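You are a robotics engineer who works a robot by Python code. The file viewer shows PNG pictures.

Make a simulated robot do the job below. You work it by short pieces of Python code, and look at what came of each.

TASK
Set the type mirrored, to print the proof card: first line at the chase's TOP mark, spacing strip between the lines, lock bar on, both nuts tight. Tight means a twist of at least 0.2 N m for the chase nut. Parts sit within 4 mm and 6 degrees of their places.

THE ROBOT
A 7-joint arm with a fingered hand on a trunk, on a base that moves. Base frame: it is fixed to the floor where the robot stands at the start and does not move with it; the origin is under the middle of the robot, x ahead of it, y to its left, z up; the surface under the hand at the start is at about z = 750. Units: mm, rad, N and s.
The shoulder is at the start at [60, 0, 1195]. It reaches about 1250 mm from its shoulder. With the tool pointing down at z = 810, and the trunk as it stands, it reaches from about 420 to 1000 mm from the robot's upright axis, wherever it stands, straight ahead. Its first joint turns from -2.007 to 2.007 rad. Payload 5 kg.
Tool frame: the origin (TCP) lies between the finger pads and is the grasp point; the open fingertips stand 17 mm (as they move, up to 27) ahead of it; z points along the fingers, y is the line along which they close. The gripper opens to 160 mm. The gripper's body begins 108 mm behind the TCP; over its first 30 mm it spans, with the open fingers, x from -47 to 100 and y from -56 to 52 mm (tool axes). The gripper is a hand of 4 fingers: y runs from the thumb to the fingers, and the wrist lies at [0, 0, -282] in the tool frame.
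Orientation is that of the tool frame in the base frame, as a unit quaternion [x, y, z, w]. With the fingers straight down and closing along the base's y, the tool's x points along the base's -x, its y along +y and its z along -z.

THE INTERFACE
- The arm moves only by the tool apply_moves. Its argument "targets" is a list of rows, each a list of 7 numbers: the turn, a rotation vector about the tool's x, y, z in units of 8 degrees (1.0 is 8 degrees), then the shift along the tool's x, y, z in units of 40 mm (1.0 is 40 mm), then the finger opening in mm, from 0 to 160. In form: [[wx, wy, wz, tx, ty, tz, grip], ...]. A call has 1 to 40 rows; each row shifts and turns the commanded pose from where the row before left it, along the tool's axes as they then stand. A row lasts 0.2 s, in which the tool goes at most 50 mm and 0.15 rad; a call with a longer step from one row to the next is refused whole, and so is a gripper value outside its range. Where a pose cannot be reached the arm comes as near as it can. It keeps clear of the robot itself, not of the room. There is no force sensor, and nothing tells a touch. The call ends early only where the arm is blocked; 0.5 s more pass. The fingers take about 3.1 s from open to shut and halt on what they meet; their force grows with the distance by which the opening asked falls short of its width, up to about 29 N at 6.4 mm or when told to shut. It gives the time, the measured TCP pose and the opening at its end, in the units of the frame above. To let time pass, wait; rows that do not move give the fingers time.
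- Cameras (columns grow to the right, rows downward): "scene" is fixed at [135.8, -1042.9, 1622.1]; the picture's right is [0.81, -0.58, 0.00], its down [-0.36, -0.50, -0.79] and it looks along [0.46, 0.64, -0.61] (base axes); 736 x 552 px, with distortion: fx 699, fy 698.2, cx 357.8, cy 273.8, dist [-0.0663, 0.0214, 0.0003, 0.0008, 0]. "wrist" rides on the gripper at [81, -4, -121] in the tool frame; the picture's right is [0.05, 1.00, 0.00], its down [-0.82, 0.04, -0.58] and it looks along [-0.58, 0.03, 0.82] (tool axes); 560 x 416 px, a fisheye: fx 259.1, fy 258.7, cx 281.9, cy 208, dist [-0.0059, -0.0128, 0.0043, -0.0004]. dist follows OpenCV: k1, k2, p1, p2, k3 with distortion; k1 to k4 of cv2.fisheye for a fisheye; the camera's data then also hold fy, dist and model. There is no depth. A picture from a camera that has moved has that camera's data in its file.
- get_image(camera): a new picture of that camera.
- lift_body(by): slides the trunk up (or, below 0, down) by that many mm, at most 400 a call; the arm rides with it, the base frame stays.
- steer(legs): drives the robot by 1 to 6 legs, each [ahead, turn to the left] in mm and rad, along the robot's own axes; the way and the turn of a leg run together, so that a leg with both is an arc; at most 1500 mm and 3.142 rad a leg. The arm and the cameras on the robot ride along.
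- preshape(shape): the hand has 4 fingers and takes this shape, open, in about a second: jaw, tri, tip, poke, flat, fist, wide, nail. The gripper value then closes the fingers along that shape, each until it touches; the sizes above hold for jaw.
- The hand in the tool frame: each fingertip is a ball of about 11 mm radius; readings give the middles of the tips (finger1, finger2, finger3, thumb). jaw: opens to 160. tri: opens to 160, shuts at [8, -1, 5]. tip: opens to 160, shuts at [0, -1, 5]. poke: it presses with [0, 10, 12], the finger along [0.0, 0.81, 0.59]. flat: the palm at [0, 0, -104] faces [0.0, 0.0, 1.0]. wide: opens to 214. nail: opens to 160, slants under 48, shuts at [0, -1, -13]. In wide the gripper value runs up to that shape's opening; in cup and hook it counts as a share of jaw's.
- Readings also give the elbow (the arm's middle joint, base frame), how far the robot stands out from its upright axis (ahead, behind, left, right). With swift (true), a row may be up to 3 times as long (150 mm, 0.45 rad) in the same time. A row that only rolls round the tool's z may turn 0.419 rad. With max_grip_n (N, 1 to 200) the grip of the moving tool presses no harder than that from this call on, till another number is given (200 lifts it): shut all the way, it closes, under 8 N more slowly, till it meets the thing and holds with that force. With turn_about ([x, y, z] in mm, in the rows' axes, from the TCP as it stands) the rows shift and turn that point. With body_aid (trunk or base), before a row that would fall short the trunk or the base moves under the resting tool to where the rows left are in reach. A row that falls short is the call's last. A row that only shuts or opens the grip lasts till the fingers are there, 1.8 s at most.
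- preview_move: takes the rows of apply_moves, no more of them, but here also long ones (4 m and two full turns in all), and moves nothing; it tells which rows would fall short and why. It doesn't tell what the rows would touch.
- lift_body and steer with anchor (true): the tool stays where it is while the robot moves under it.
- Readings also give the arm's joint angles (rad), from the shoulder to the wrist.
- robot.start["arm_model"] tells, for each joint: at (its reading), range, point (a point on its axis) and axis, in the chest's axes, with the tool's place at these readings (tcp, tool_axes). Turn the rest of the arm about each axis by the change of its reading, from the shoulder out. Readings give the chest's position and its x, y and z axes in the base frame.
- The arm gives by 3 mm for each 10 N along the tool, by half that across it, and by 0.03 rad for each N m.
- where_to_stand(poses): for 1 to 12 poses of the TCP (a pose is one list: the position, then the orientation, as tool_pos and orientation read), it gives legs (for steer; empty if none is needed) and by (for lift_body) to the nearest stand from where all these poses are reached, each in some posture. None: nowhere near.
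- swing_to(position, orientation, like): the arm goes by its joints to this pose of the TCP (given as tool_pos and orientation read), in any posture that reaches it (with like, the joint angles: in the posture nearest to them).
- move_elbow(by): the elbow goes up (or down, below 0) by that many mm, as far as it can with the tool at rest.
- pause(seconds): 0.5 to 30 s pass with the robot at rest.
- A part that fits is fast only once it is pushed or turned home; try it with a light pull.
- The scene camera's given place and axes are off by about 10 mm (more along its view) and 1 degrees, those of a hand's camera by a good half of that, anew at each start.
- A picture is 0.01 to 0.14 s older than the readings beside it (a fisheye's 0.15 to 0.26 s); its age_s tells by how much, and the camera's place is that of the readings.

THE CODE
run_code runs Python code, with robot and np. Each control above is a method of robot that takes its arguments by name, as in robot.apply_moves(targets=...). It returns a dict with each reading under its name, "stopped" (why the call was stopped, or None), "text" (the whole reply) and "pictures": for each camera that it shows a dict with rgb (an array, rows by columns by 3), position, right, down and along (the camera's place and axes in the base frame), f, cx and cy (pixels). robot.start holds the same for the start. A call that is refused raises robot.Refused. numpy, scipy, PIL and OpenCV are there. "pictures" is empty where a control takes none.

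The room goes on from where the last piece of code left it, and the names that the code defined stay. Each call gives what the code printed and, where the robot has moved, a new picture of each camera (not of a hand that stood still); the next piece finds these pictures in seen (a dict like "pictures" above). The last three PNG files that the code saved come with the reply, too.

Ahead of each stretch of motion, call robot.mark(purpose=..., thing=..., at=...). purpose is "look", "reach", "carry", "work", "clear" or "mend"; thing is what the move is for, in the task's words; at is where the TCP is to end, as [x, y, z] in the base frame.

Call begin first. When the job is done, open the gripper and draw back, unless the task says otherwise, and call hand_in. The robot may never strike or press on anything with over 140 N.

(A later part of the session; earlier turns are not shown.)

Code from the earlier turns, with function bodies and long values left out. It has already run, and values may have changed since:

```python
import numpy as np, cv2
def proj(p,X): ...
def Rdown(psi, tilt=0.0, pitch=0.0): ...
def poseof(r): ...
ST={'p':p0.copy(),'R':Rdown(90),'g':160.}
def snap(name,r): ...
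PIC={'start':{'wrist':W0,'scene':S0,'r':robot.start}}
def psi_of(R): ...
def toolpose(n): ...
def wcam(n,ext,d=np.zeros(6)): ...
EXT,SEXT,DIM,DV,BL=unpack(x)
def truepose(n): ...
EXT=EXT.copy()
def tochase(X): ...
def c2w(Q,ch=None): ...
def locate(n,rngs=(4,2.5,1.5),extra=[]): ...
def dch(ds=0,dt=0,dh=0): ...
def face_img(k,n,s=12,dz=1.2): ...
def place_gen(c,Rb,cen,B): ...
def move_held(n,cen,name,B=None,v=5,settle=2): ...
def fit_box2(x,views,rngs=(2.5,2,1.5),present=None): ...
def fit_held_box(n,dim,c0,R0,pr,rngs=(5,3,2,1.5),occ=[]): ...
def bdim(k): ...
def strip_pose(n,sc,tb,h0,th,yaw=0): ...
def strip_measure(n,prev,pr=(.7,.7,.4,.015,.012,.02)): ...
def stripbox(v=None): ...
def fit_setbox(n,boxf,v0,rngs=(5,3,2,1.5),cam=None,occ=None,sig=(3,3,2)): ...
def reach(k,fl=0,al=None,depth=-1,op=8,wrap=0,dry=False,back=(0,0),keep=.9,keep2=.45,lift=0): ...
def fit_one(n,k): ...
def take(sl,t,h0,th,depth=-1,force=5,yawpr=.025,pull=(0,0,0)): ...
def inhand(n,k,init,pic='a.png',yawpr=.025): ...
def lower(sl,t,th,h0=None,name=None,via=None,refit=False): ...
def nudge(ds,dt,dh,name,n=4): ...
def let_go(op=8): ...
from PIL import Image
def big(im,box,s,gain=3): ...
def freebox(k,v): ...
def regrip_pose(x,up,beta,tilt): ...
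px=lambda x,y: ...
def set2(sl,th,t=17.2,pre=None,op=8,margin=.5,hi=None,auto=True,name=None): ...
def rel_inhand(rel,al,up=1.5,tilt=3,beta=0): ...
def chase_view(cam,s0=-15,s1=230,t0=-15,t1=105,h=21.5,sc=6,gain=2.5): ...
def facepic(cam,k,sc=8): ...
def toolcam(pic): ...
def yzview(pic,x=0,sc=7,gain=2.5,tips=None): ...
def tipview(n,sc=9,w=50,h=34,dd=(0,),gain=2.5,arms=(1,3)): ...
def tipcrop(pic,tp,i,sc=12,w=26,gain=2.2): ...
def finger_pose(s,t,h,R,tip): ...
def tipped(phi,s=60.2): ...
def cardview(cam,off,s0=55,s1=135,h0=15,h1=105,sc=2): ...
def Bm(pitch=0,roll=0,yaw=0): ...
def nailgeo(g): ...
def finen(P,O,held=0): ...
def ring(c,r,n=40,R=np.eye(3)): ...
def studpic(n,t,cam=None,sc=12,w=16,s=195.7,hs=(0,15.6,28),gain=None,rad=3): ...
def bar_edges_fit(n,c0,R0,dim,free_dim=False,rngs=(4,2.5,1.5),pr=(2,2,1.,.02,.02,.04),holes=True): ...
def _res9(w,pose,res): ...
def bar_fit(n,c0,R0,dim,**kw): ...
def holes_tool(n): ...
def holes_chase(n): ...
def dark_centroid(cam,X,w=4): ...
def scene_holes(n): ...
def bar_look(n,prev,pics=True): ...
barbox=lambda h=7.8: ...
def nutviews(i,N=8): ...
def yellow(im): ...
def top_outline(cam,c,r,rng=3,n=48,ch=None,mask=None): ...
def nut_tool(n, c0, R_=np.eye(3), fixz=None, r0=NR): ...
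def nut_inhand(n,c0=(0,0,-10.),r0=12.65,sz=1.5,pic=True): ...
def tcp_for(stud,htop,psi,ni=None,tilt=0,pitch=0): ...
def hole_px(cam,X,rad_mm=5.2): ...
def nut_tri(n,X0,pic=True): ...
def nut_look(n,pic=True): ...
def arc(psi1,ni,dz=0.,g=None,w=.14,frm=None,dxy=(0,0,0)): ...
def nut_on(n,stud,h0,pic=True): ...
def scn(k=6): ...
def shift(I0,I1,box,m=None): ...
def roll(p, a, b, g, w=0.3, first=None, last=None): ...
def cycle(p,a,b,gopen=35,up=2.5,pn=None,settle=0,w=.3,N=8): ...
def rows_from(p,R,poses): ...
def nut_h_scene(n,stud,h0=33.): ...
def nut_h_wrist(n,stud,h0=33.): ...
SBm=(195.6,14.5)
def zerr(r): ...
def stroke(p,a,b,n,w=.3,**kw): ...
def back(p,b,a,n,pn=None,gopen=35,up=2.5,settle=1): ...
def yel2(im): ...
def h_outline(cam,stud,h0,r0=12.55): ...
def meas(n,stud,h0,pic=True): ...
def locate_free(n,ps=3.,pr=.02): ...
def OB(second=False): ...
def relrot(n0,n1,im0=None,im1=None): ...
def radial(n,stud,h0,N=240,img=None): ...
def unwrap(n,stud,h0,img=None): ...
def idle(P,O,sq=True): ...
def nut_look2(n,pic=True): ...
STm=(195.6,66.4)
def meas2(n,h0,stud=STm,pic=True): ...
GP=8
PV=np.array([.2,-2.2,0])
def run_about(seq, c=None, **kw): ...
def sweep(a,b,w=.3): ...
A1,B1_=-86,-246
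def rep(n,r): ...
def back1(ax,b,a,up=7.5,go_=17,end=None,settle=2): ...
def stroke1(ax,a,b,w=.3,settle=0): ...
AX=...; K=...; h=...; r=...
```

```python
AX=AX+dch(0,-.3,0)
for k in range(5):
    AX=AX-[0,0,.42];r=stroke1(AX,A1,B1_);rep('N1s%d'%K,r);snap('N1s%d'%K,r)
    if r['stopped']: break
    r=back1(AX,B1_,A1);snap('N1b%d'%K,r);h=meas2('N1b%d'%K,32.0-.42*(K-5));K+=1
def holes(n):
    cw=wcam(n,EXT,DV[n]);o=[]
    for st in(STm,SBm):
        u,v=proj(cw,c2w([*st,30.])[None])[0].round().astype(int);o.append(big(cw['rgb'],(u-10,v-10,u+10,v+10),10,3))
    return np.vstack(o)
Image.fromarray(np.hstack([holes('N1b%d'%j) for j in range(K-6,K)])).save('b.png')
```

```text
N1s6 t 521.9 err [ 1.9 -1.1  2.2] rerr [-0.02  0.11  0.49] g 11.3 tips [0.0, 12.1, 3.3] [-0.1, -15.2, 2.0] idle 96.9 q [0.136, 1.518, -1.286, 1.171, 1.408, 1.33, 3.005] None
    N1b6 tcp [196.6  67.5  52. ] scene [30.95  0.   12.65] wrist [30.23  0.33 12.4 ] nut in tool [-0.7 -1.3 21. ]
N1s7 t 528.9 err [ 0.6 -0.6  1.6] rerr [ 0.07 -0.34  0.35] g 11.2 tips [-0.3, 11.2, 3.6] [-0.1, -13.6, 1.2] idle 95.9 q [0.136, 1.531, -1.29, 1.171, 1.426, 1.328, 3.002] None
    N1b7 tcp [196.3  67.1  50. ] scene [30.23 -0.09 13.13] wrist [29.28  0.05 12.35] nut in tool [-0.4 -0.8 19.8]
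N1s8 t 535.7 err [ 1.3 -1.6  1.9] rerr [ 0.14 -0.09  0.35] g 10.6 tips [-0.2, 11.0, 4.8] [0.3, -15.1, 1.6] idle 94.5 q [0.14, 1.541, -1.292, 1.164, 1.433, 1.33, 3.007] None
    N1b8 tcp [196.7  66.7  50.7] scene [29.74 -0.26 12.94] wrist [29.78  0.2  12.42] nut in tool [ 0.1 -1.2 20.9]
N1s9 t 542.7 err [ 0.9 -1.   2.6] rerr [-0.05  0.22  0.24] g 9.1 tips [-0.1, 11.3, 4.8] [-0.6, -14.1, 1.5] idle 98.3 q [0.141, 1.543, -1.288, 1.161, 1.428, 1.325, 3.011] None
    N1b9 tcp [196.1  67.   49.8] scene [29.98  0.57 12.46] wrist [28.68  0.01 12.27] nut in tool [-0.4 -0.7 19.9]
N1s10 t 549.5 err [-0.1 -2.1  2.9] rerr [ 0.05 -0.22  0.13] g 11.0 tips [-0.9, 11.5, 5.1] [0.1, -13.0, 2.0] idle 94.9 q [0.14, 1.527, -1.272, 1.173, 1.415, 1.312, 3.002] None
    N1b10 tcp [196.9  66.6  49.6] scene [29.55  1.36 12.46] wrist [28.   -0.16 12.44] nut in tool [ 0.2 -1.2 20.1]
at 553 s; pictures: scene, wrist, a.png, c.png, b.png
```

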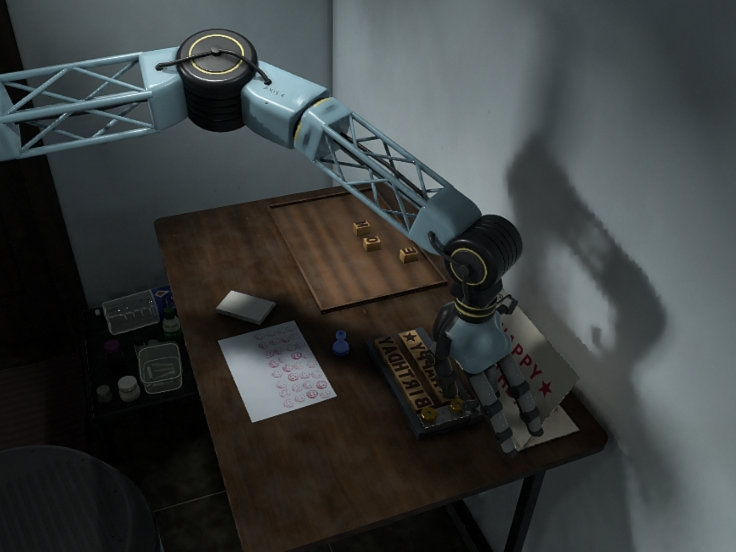

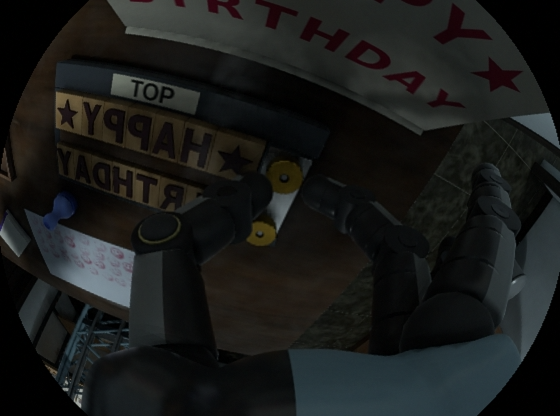

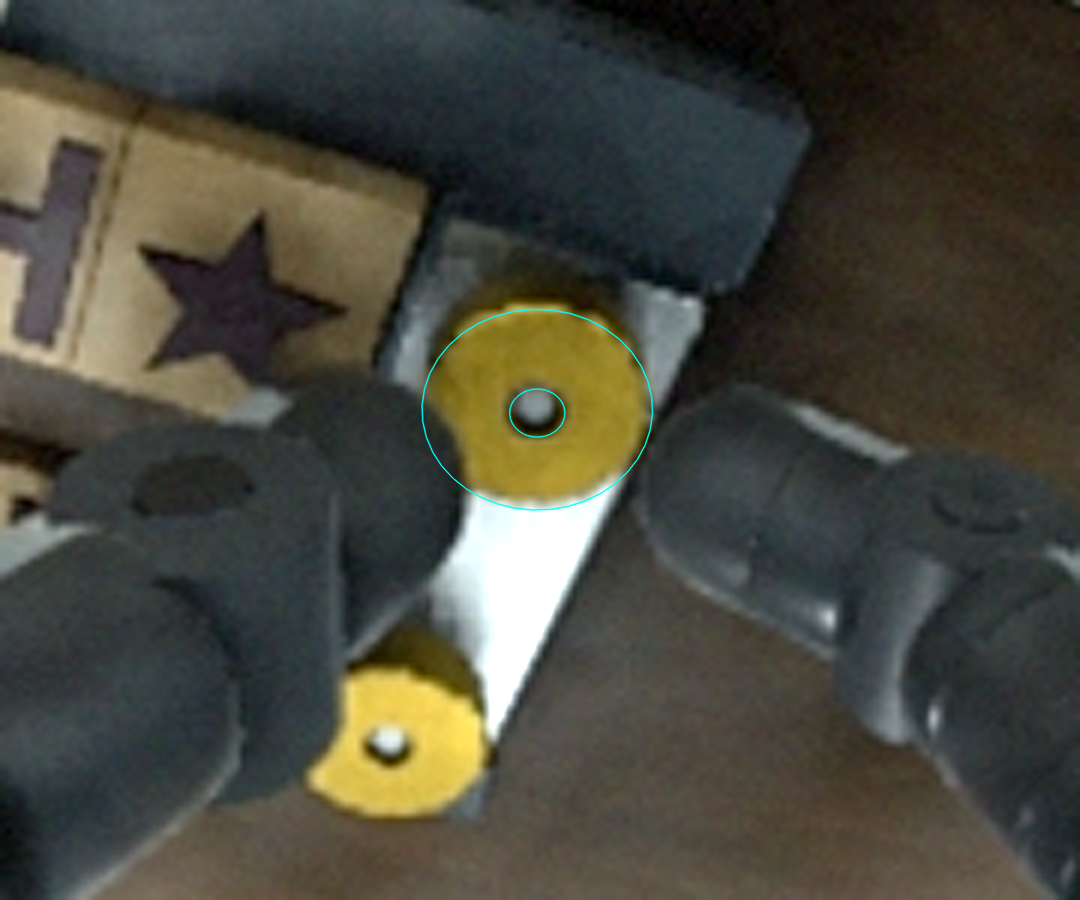

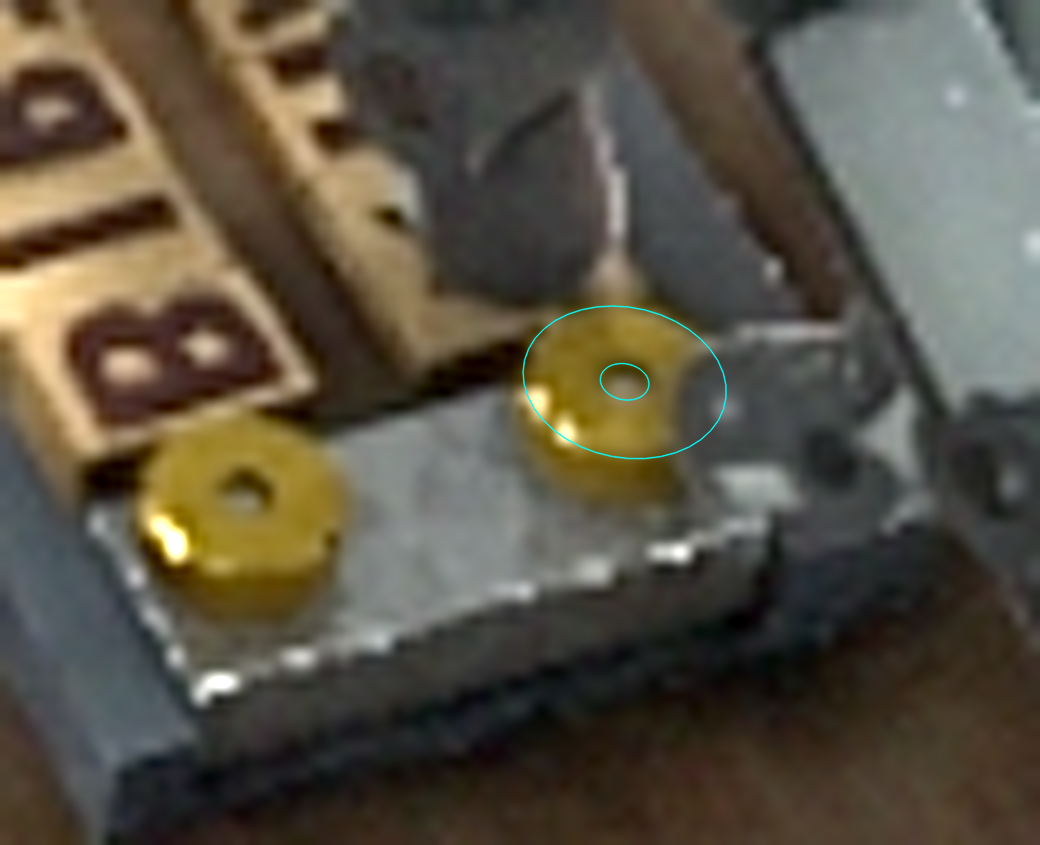

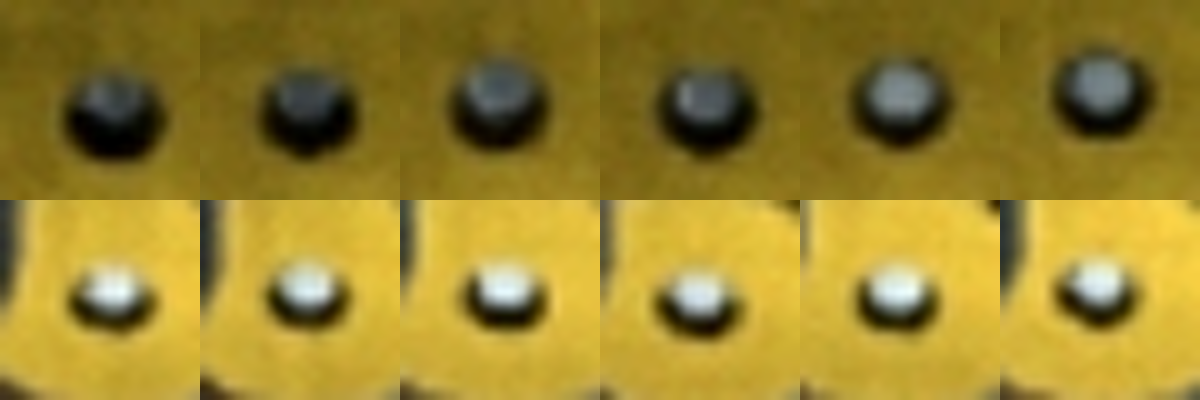

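```python
A_,B_=PIC['N1b9']['scene']['rgb'],PIC['N1b10']['scene']['rgb']
for nm,bx in(('chase far-left corner',(363,336,380,356)),('type left',(378,338,400,362)),('B,I',(403,385,428,404)),('nut0',(420,405,438,423)),('chase near corner',(410,428,430,442)),('bar right edge',(428,416,470,430)),('stamp',(332,328,350,358)),('paper',(280,370,330,410))):
    print(nm,shift(A_,B_,bx),shift(PIC['N1b5']['scene']['rgb'],A_,bx))
box=(355,325,495,450);d=np.clip(128+4*(B_.astype(float)-A_),0,255).astype(np.uint8)
Image.fromarray(np.hstack([big(B_,box,5,3),big(d,box,5,1)])).save('a.png')
Image.fromarray(np.hstack([big(PIC[n]['wrist']['rgb'],(230,130,330,260),6,2.5) for n in('N1b9','N1b10')])).save('b.png')
for j in range(6,11): n='N1b%d'%j;print(n,round(psi_of(toolpose(n)[1]),2),round(psi_of(truepose(n)[1]),2))
```

```text
chase far-left corner [ 0.05 -0.04  0.98] [-0.   -0.09  0.95]
type left [ 0.04 -0.01  0.99] [-0.02  0.    0.98]
B,I [ 0.01 -0.01  1.  ] [-0.03  0.02  1.  ]
nut0 [0.02 0.03 0.94] [0.06 0.04 1.03]
chase near corner [ 0.08 -0.04  0.95] [-0.1  -0.04  0.97]
bar right edge [-0.03  0.02  0.91] [-0.26  0.09  1.05]
stamp [0.02 0.01 0.93] [-0.01  0.    0.99]
paper [-0. -0.  1.] [0. 0. 1.]
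N1b6 -85.73 -85.84
N1b7 -85.52 -85.59
N1b8 -85.53 -85.45
N1b9 -85.64 -85.73
N1b10 -85.55 -85.61
at 553 s; pictures: a.png, b.png
```

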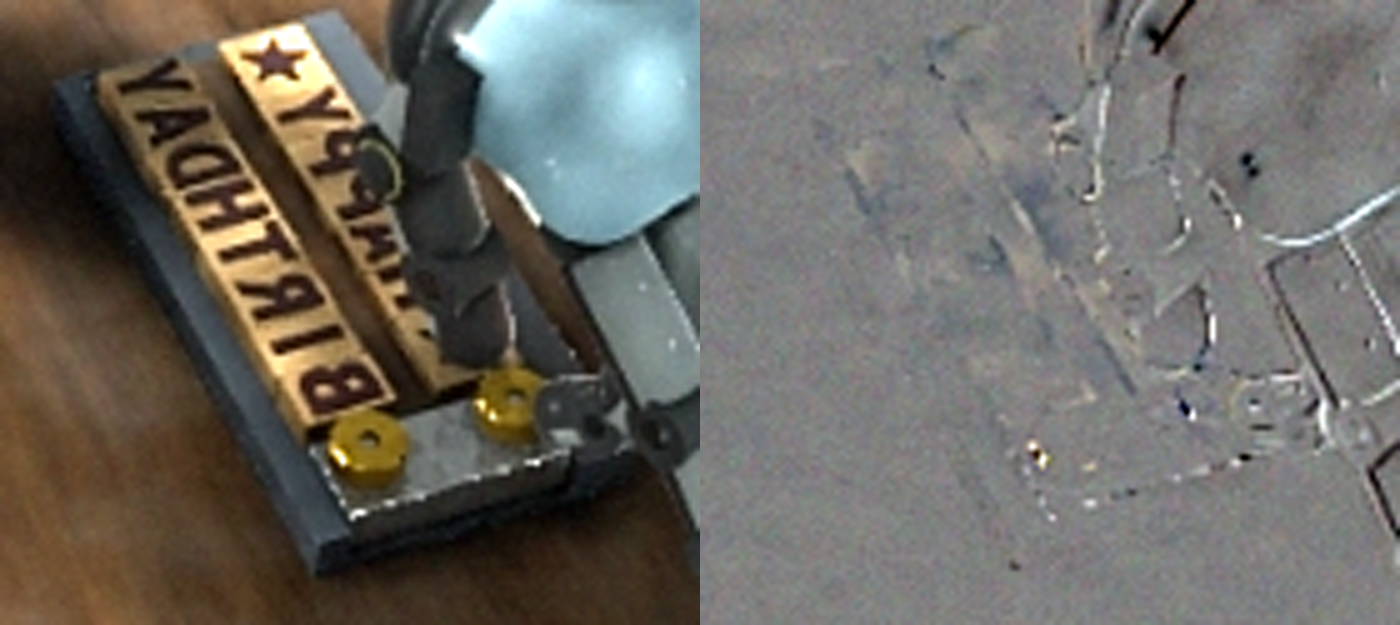

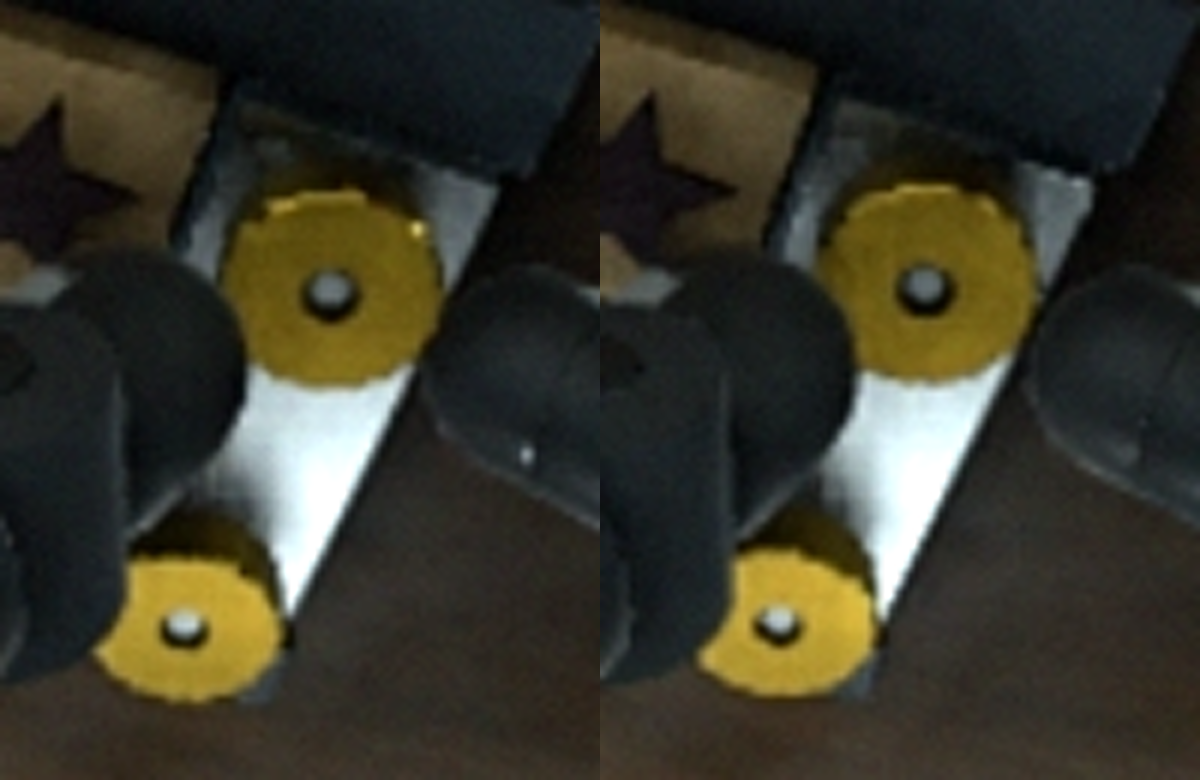

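```python
AT=AX-[0,0,6.5]
seq=[(AX+[0,0,5.],A1,GP),(AX+[0,0,2.],A1,GP),(AX,A1,GP),(AX,A1,GP),(AX-[0,0,2.5],A1,GP),(AX-[0,0,5],A1,GP),(AT,A1,GP),(AT,A1,GP),(AT,A1,GP)]
r=run_about(seq);rep('T1a',r);snap('T1a',r);locate('T1a');print(tochase(truepose('T1a')[0]).round(1),tochase(ST['p']).round(1))
Image.fromarray(big(PIC['T1a']['wrist']['rgb'],(195,110,375,260),6,3)).save('a.png');Image.fromarray(big(PIC['T1a']['scene']['rgb'],(410,375,490,440),13,3)).save('c.png')
```

```text
T1a t 554.8 err [ 0.6 -4.1  7.4] rerr [0.11 0.12 0.01] g 12.4 tips [-0.5, 11.9, 4.0] [-1.0, -13.9, 2.0] idle 102.8 q [0.187, 1.466, -1.14, 1.14, 1.281, 1.232, 0.246] None
[198.1  67.8  45. ] [193.8  63.2  36.4]
at 555 s; pictures: scene, wrist, a.png, c.png
```

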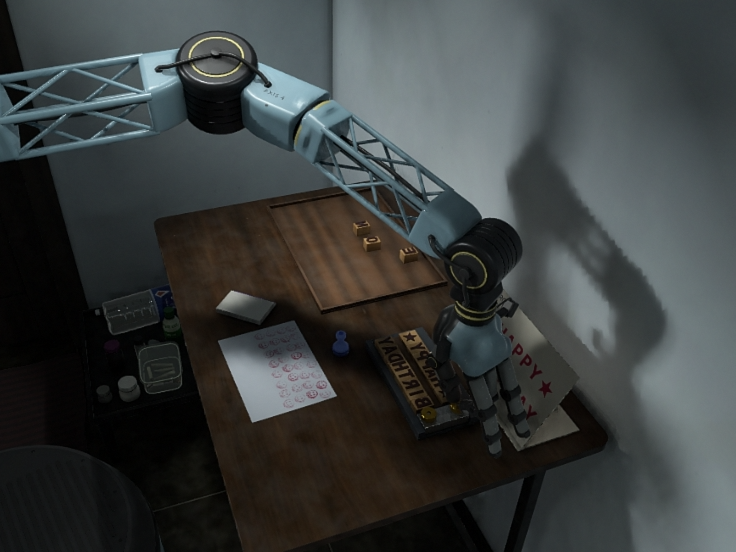

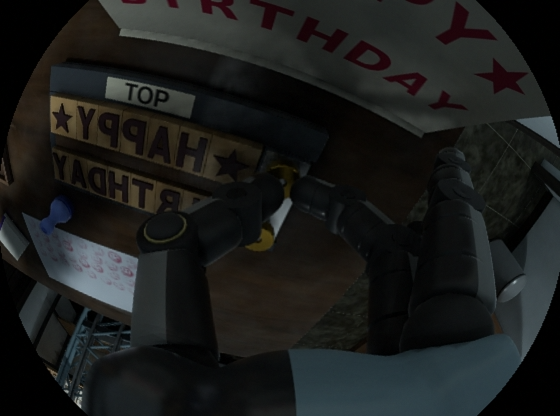

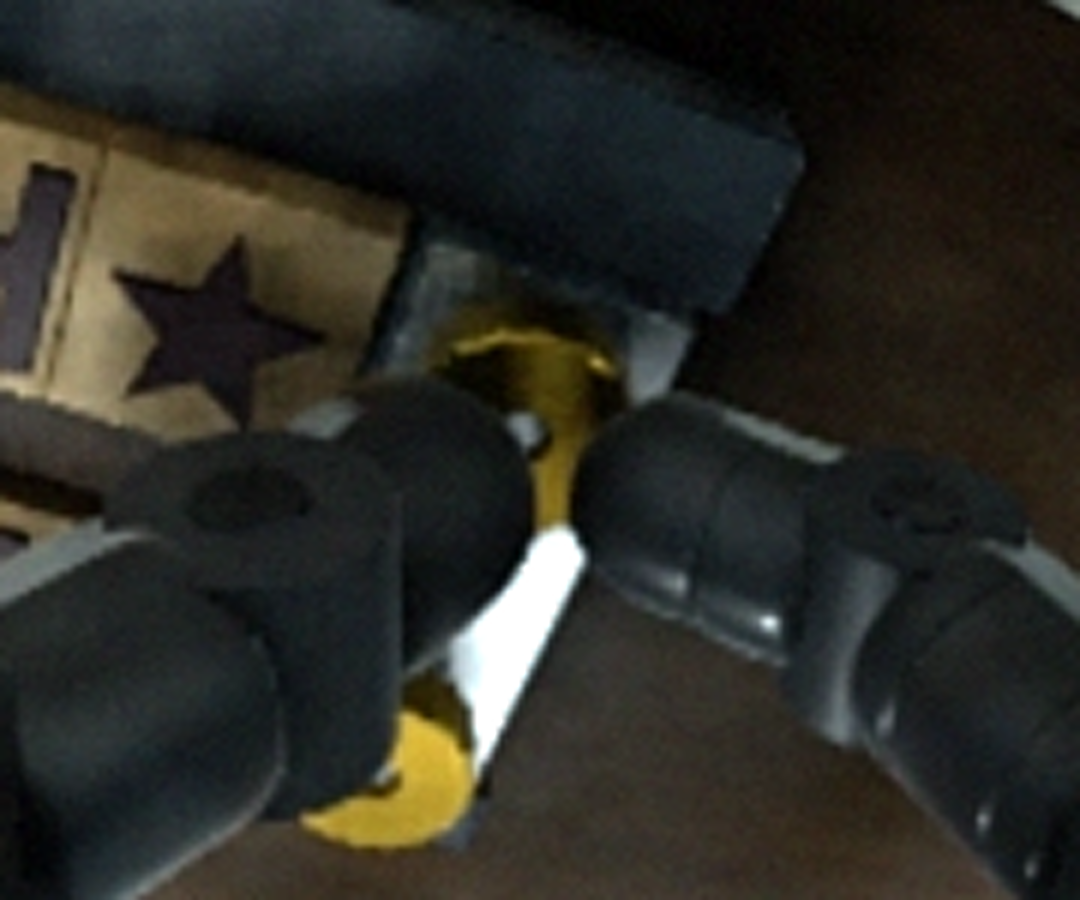

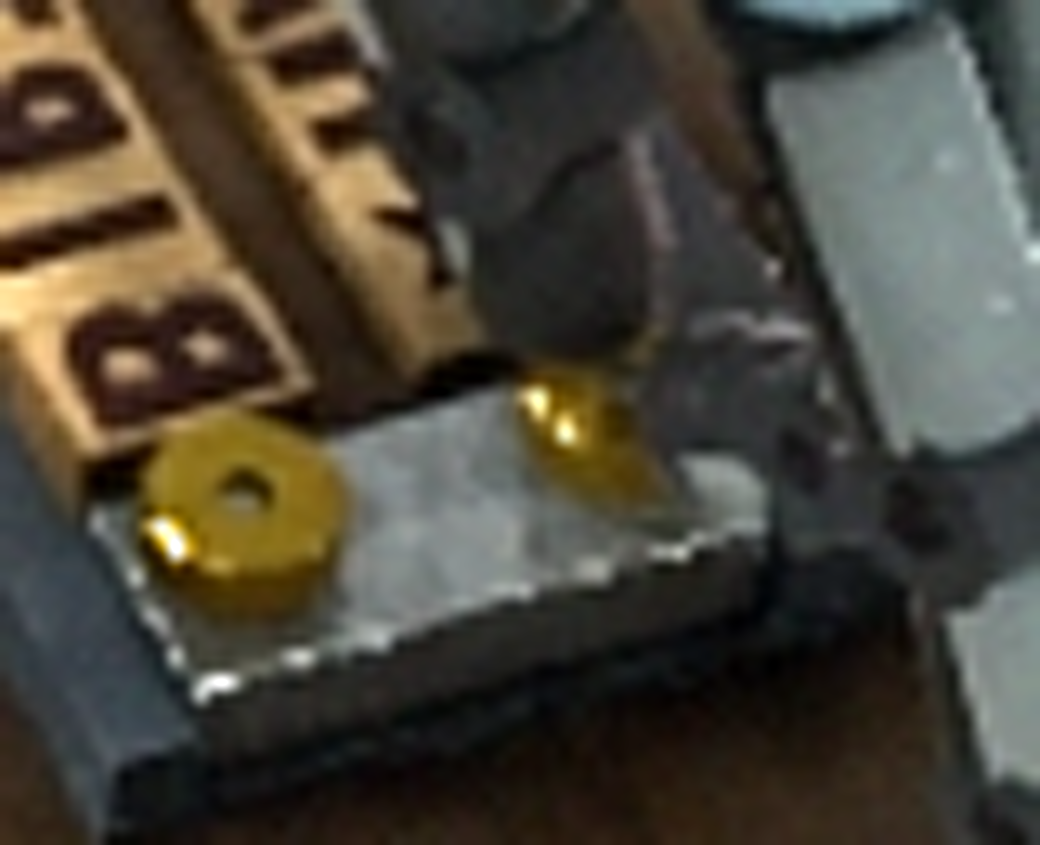

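```python
r=run_about([(AT,ps,GP) for ps in sweep(A1,-186,.14)]+[(AT,-186,GP)]*2);rep('T1b',r);snap('T1b',r);locate('T1b');print(tochase(truepose('T1b')[0]).round(1),tochase(ST['p']).round(1),psi_of(toolpose('T1b')[1]),psi_of(truepose('T1b')[1]))
Image.fromarray(big(PIC['T1b']['wrist']['rgb'],(195,110,375,260),6,3)).save('a.png');Image.fromarray(big(PIC['T1b']['scene']['rgb'],(410,375,490,440),13,3)).save('c.png')
```

```text
T1b t 558.1 err [-0.3 -2.1  8.8] rerr [ 0.23 -0.26  0.41] g 13.1 tips [-0.5, 11.9, 4.0] [0.0, -13.9, 1.4] idle 102.8 q [0.154, 1.515, -1.243, 1.162, 1.386, 1.299, 1.955] None
[196.8  63.7  44.6] [191.8  60.5  36.4] 174.6084598268826 174.72928927001917
at 558 s; pictures: scene, wrist, a.png, c.png
```

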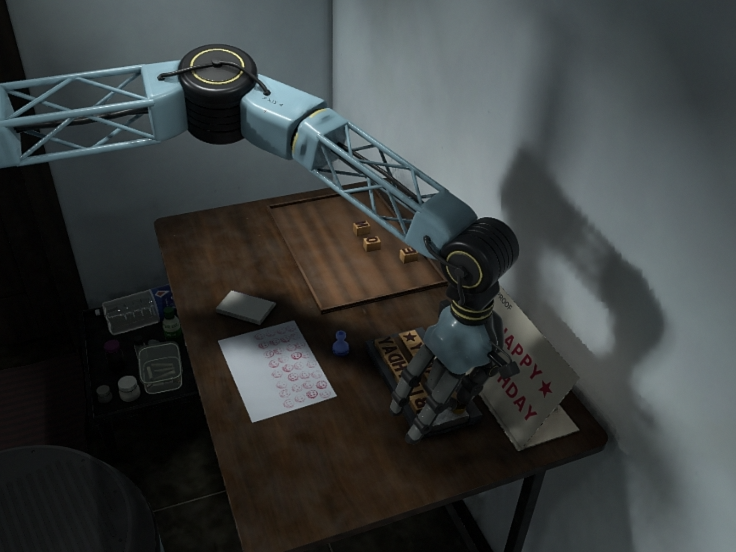

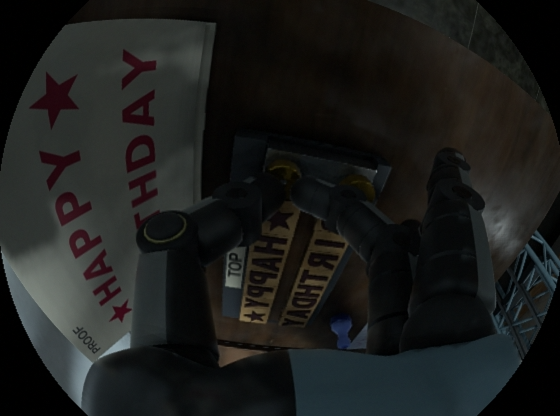

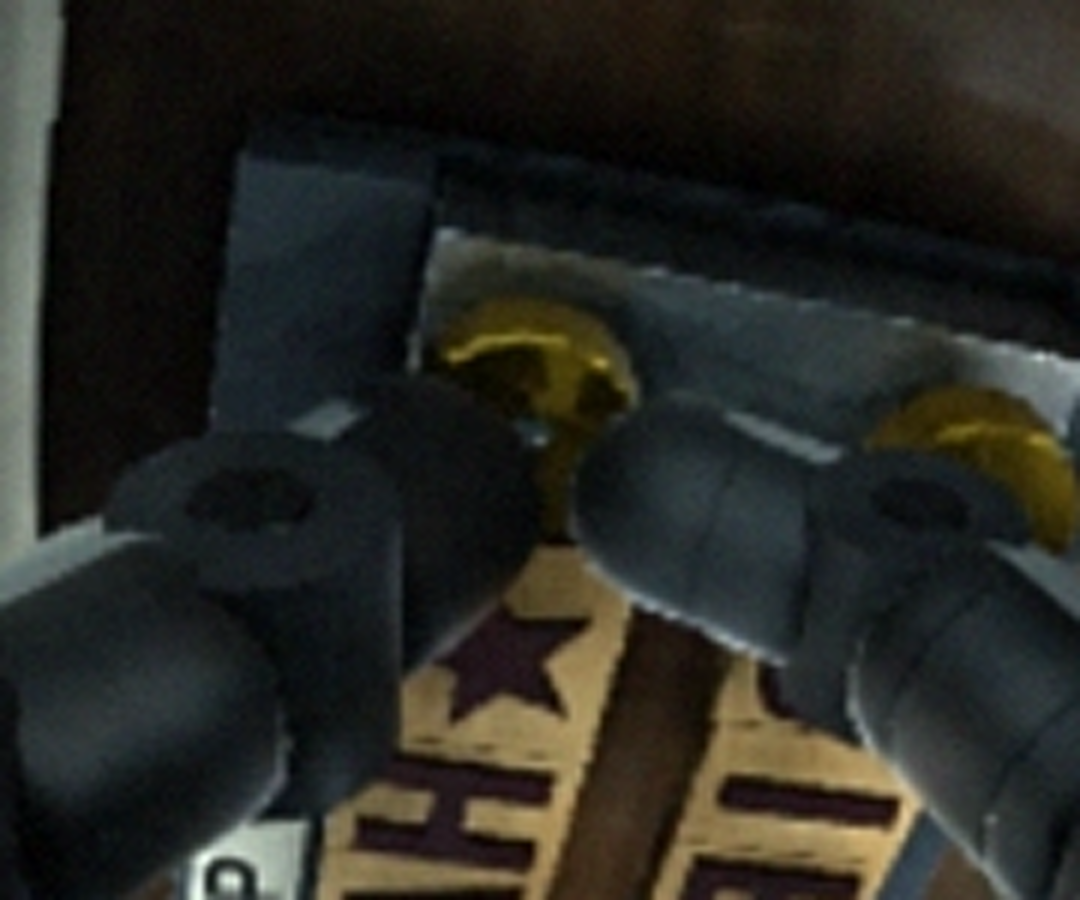

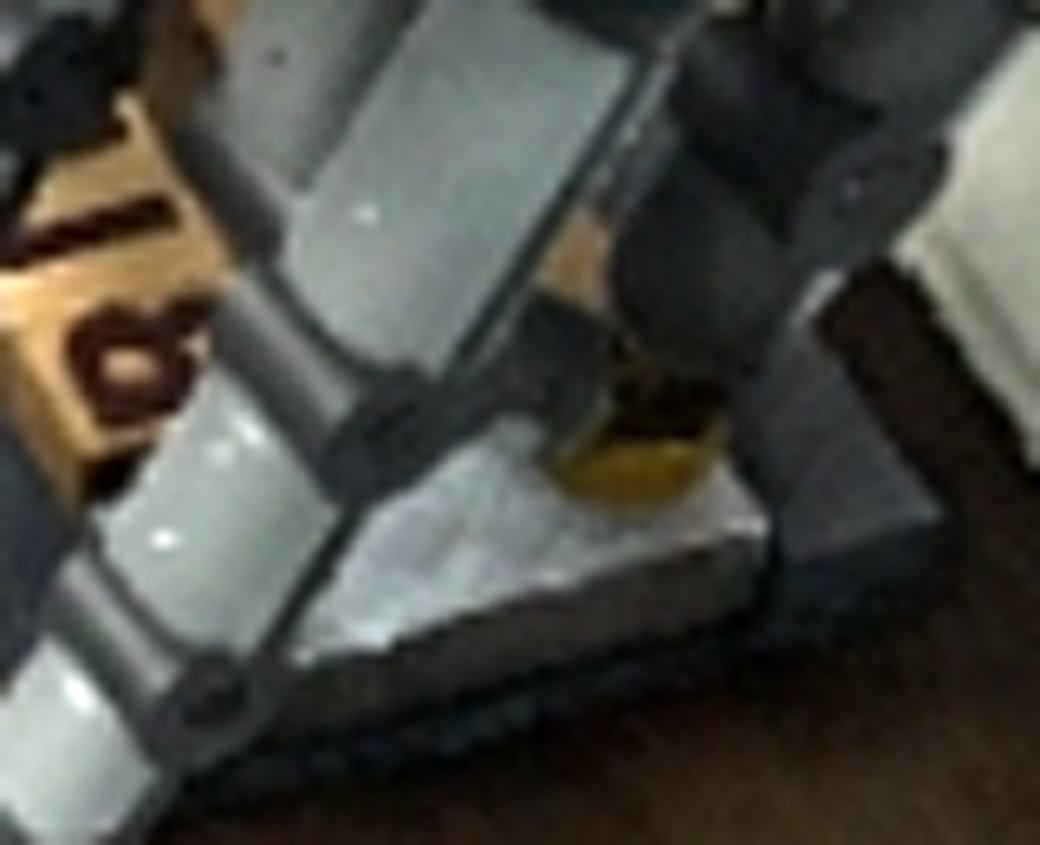

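```python
r=run_about([(AT,ps,GP) for ps in sweep(-186,-231,.12)]+[(AT,-231,GP)]*2);rep('T1c',r);snap('T1c',r);locate('T1c');print(tochase(truepose('T1c')[0]).round(1),tochase(ST['p']).round(1),psi_of(toolpose('T1c')[1]),psi_of(truepose('T1c')[1]))
Image.fromarray(np.hstack([big(PIC[n]['wrist']['rgb'],(255,150,315,210),7,4) for n in('T1a','T1b','T1c')])).save('a.png');Image.fromarray(big(PIC['T1c']['scene']['rgb'],(410,375,490,440),13,3)).save('c.png')
```

```text
T1c t 560.2 err [ 0.2 -2.2  7.5] rerr [-0.39 -0.26  0.15] g 12.8 tips [-0.5, 11.9, 4.0] [-0.3, -13.5, 1.7] idle 102.8 q [0.14, 1.52, -1.264, 1.175, 1.401, 1.302, 2.744] None
[193.4  63.4  44.2] [190.2  61.1  36.4] 129.37003004534049 129.63762585099184
at 560 s; pictures: scene, wrist, a.png, c.png
```

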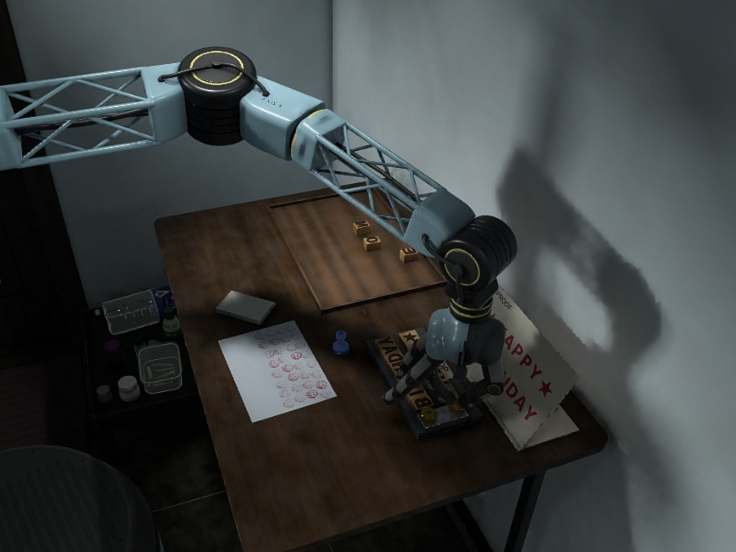

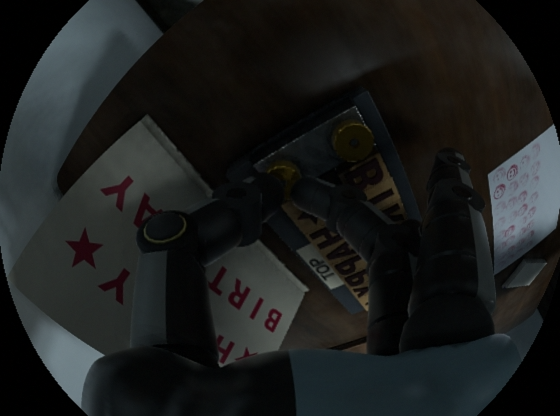

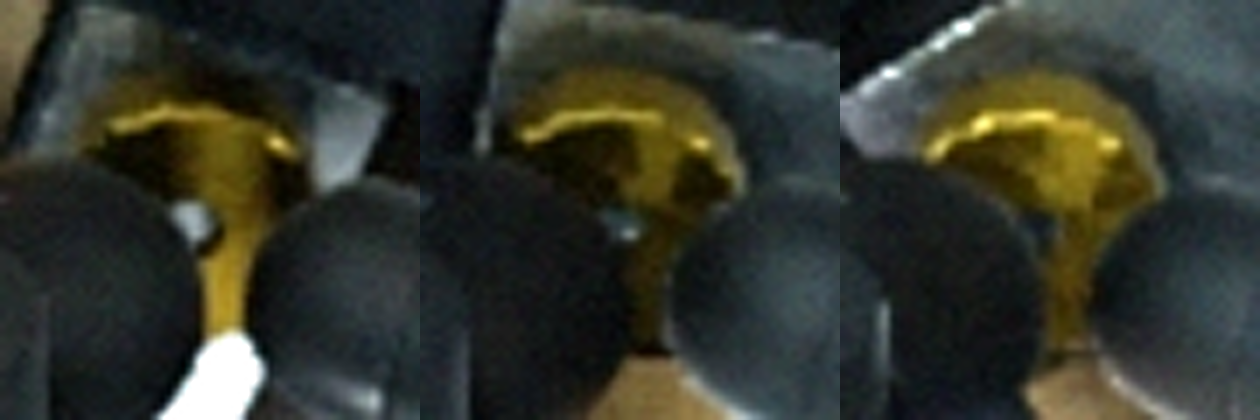

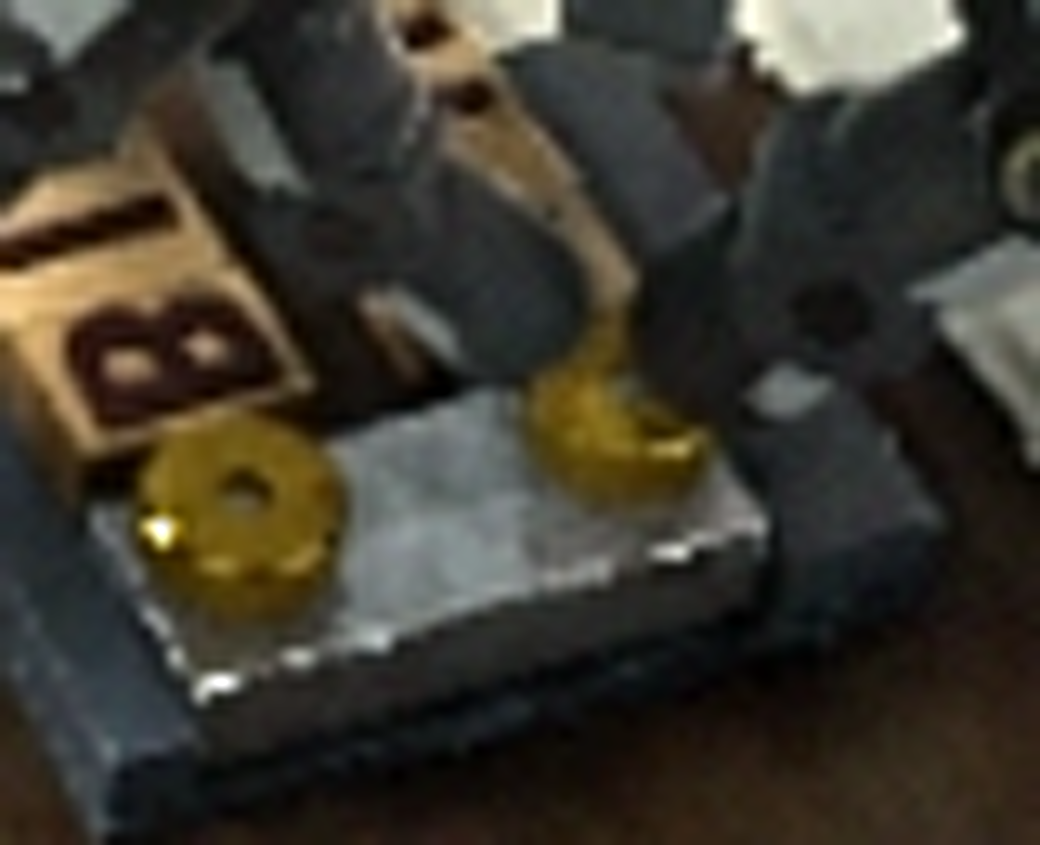

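```python
snap('T1c2',PIC['T1c']['r']);locate('T1c2')
U=AT+[0,0,11.5]
r=run_about([(AT+[0,0,4],-231,GP),(AT+[0,0,9],-231,GP),(U,-231,GP),(U,-231,22),(U,-231,22),(U,-231,22)]);rep('T1d',r);snap('T1d',r);locate('T1d')
for n in('T1c2','T1d'): print(n,round(psi_of(toolpose(n)[1]),2),round(psi_of(truepose(n)[1]),2),tochase(truepose(n)[0]).round(1))
print(relrot('T1c2','T1d'))
h=meas2('T1d',29.6)
```

```text
T1d t 562.1 err [-1.3 -3.  -1. ] rerr [0.14 0.29 0.15] g 21.7 tips [0.1, 22.4, 6.2] [0.0, -23.7, 3.8] idle 124.5 q [0.145, 1.515, -1.262, 1.168, 1.389, 1.312, 2.751] None
T1c2 129.37 129.62 [193.4  63.4  44.3]
T1d 129.24 129.25 [194.   63.1  47. ]
(array([-1.04,  0.05,  2.3 ]), array([ 0.193,  0.107, -0.897]), 189, np.float64(1.89))
    T1d tcp [194.   63.1  47. ] scene [29.06 -0.33 12.58] wrist [30.3   0.32 12.54] nut in tool [-0.8 -3.6 18. ]
at 562 s; pictures: scene, wrist, a.png, c.png
```

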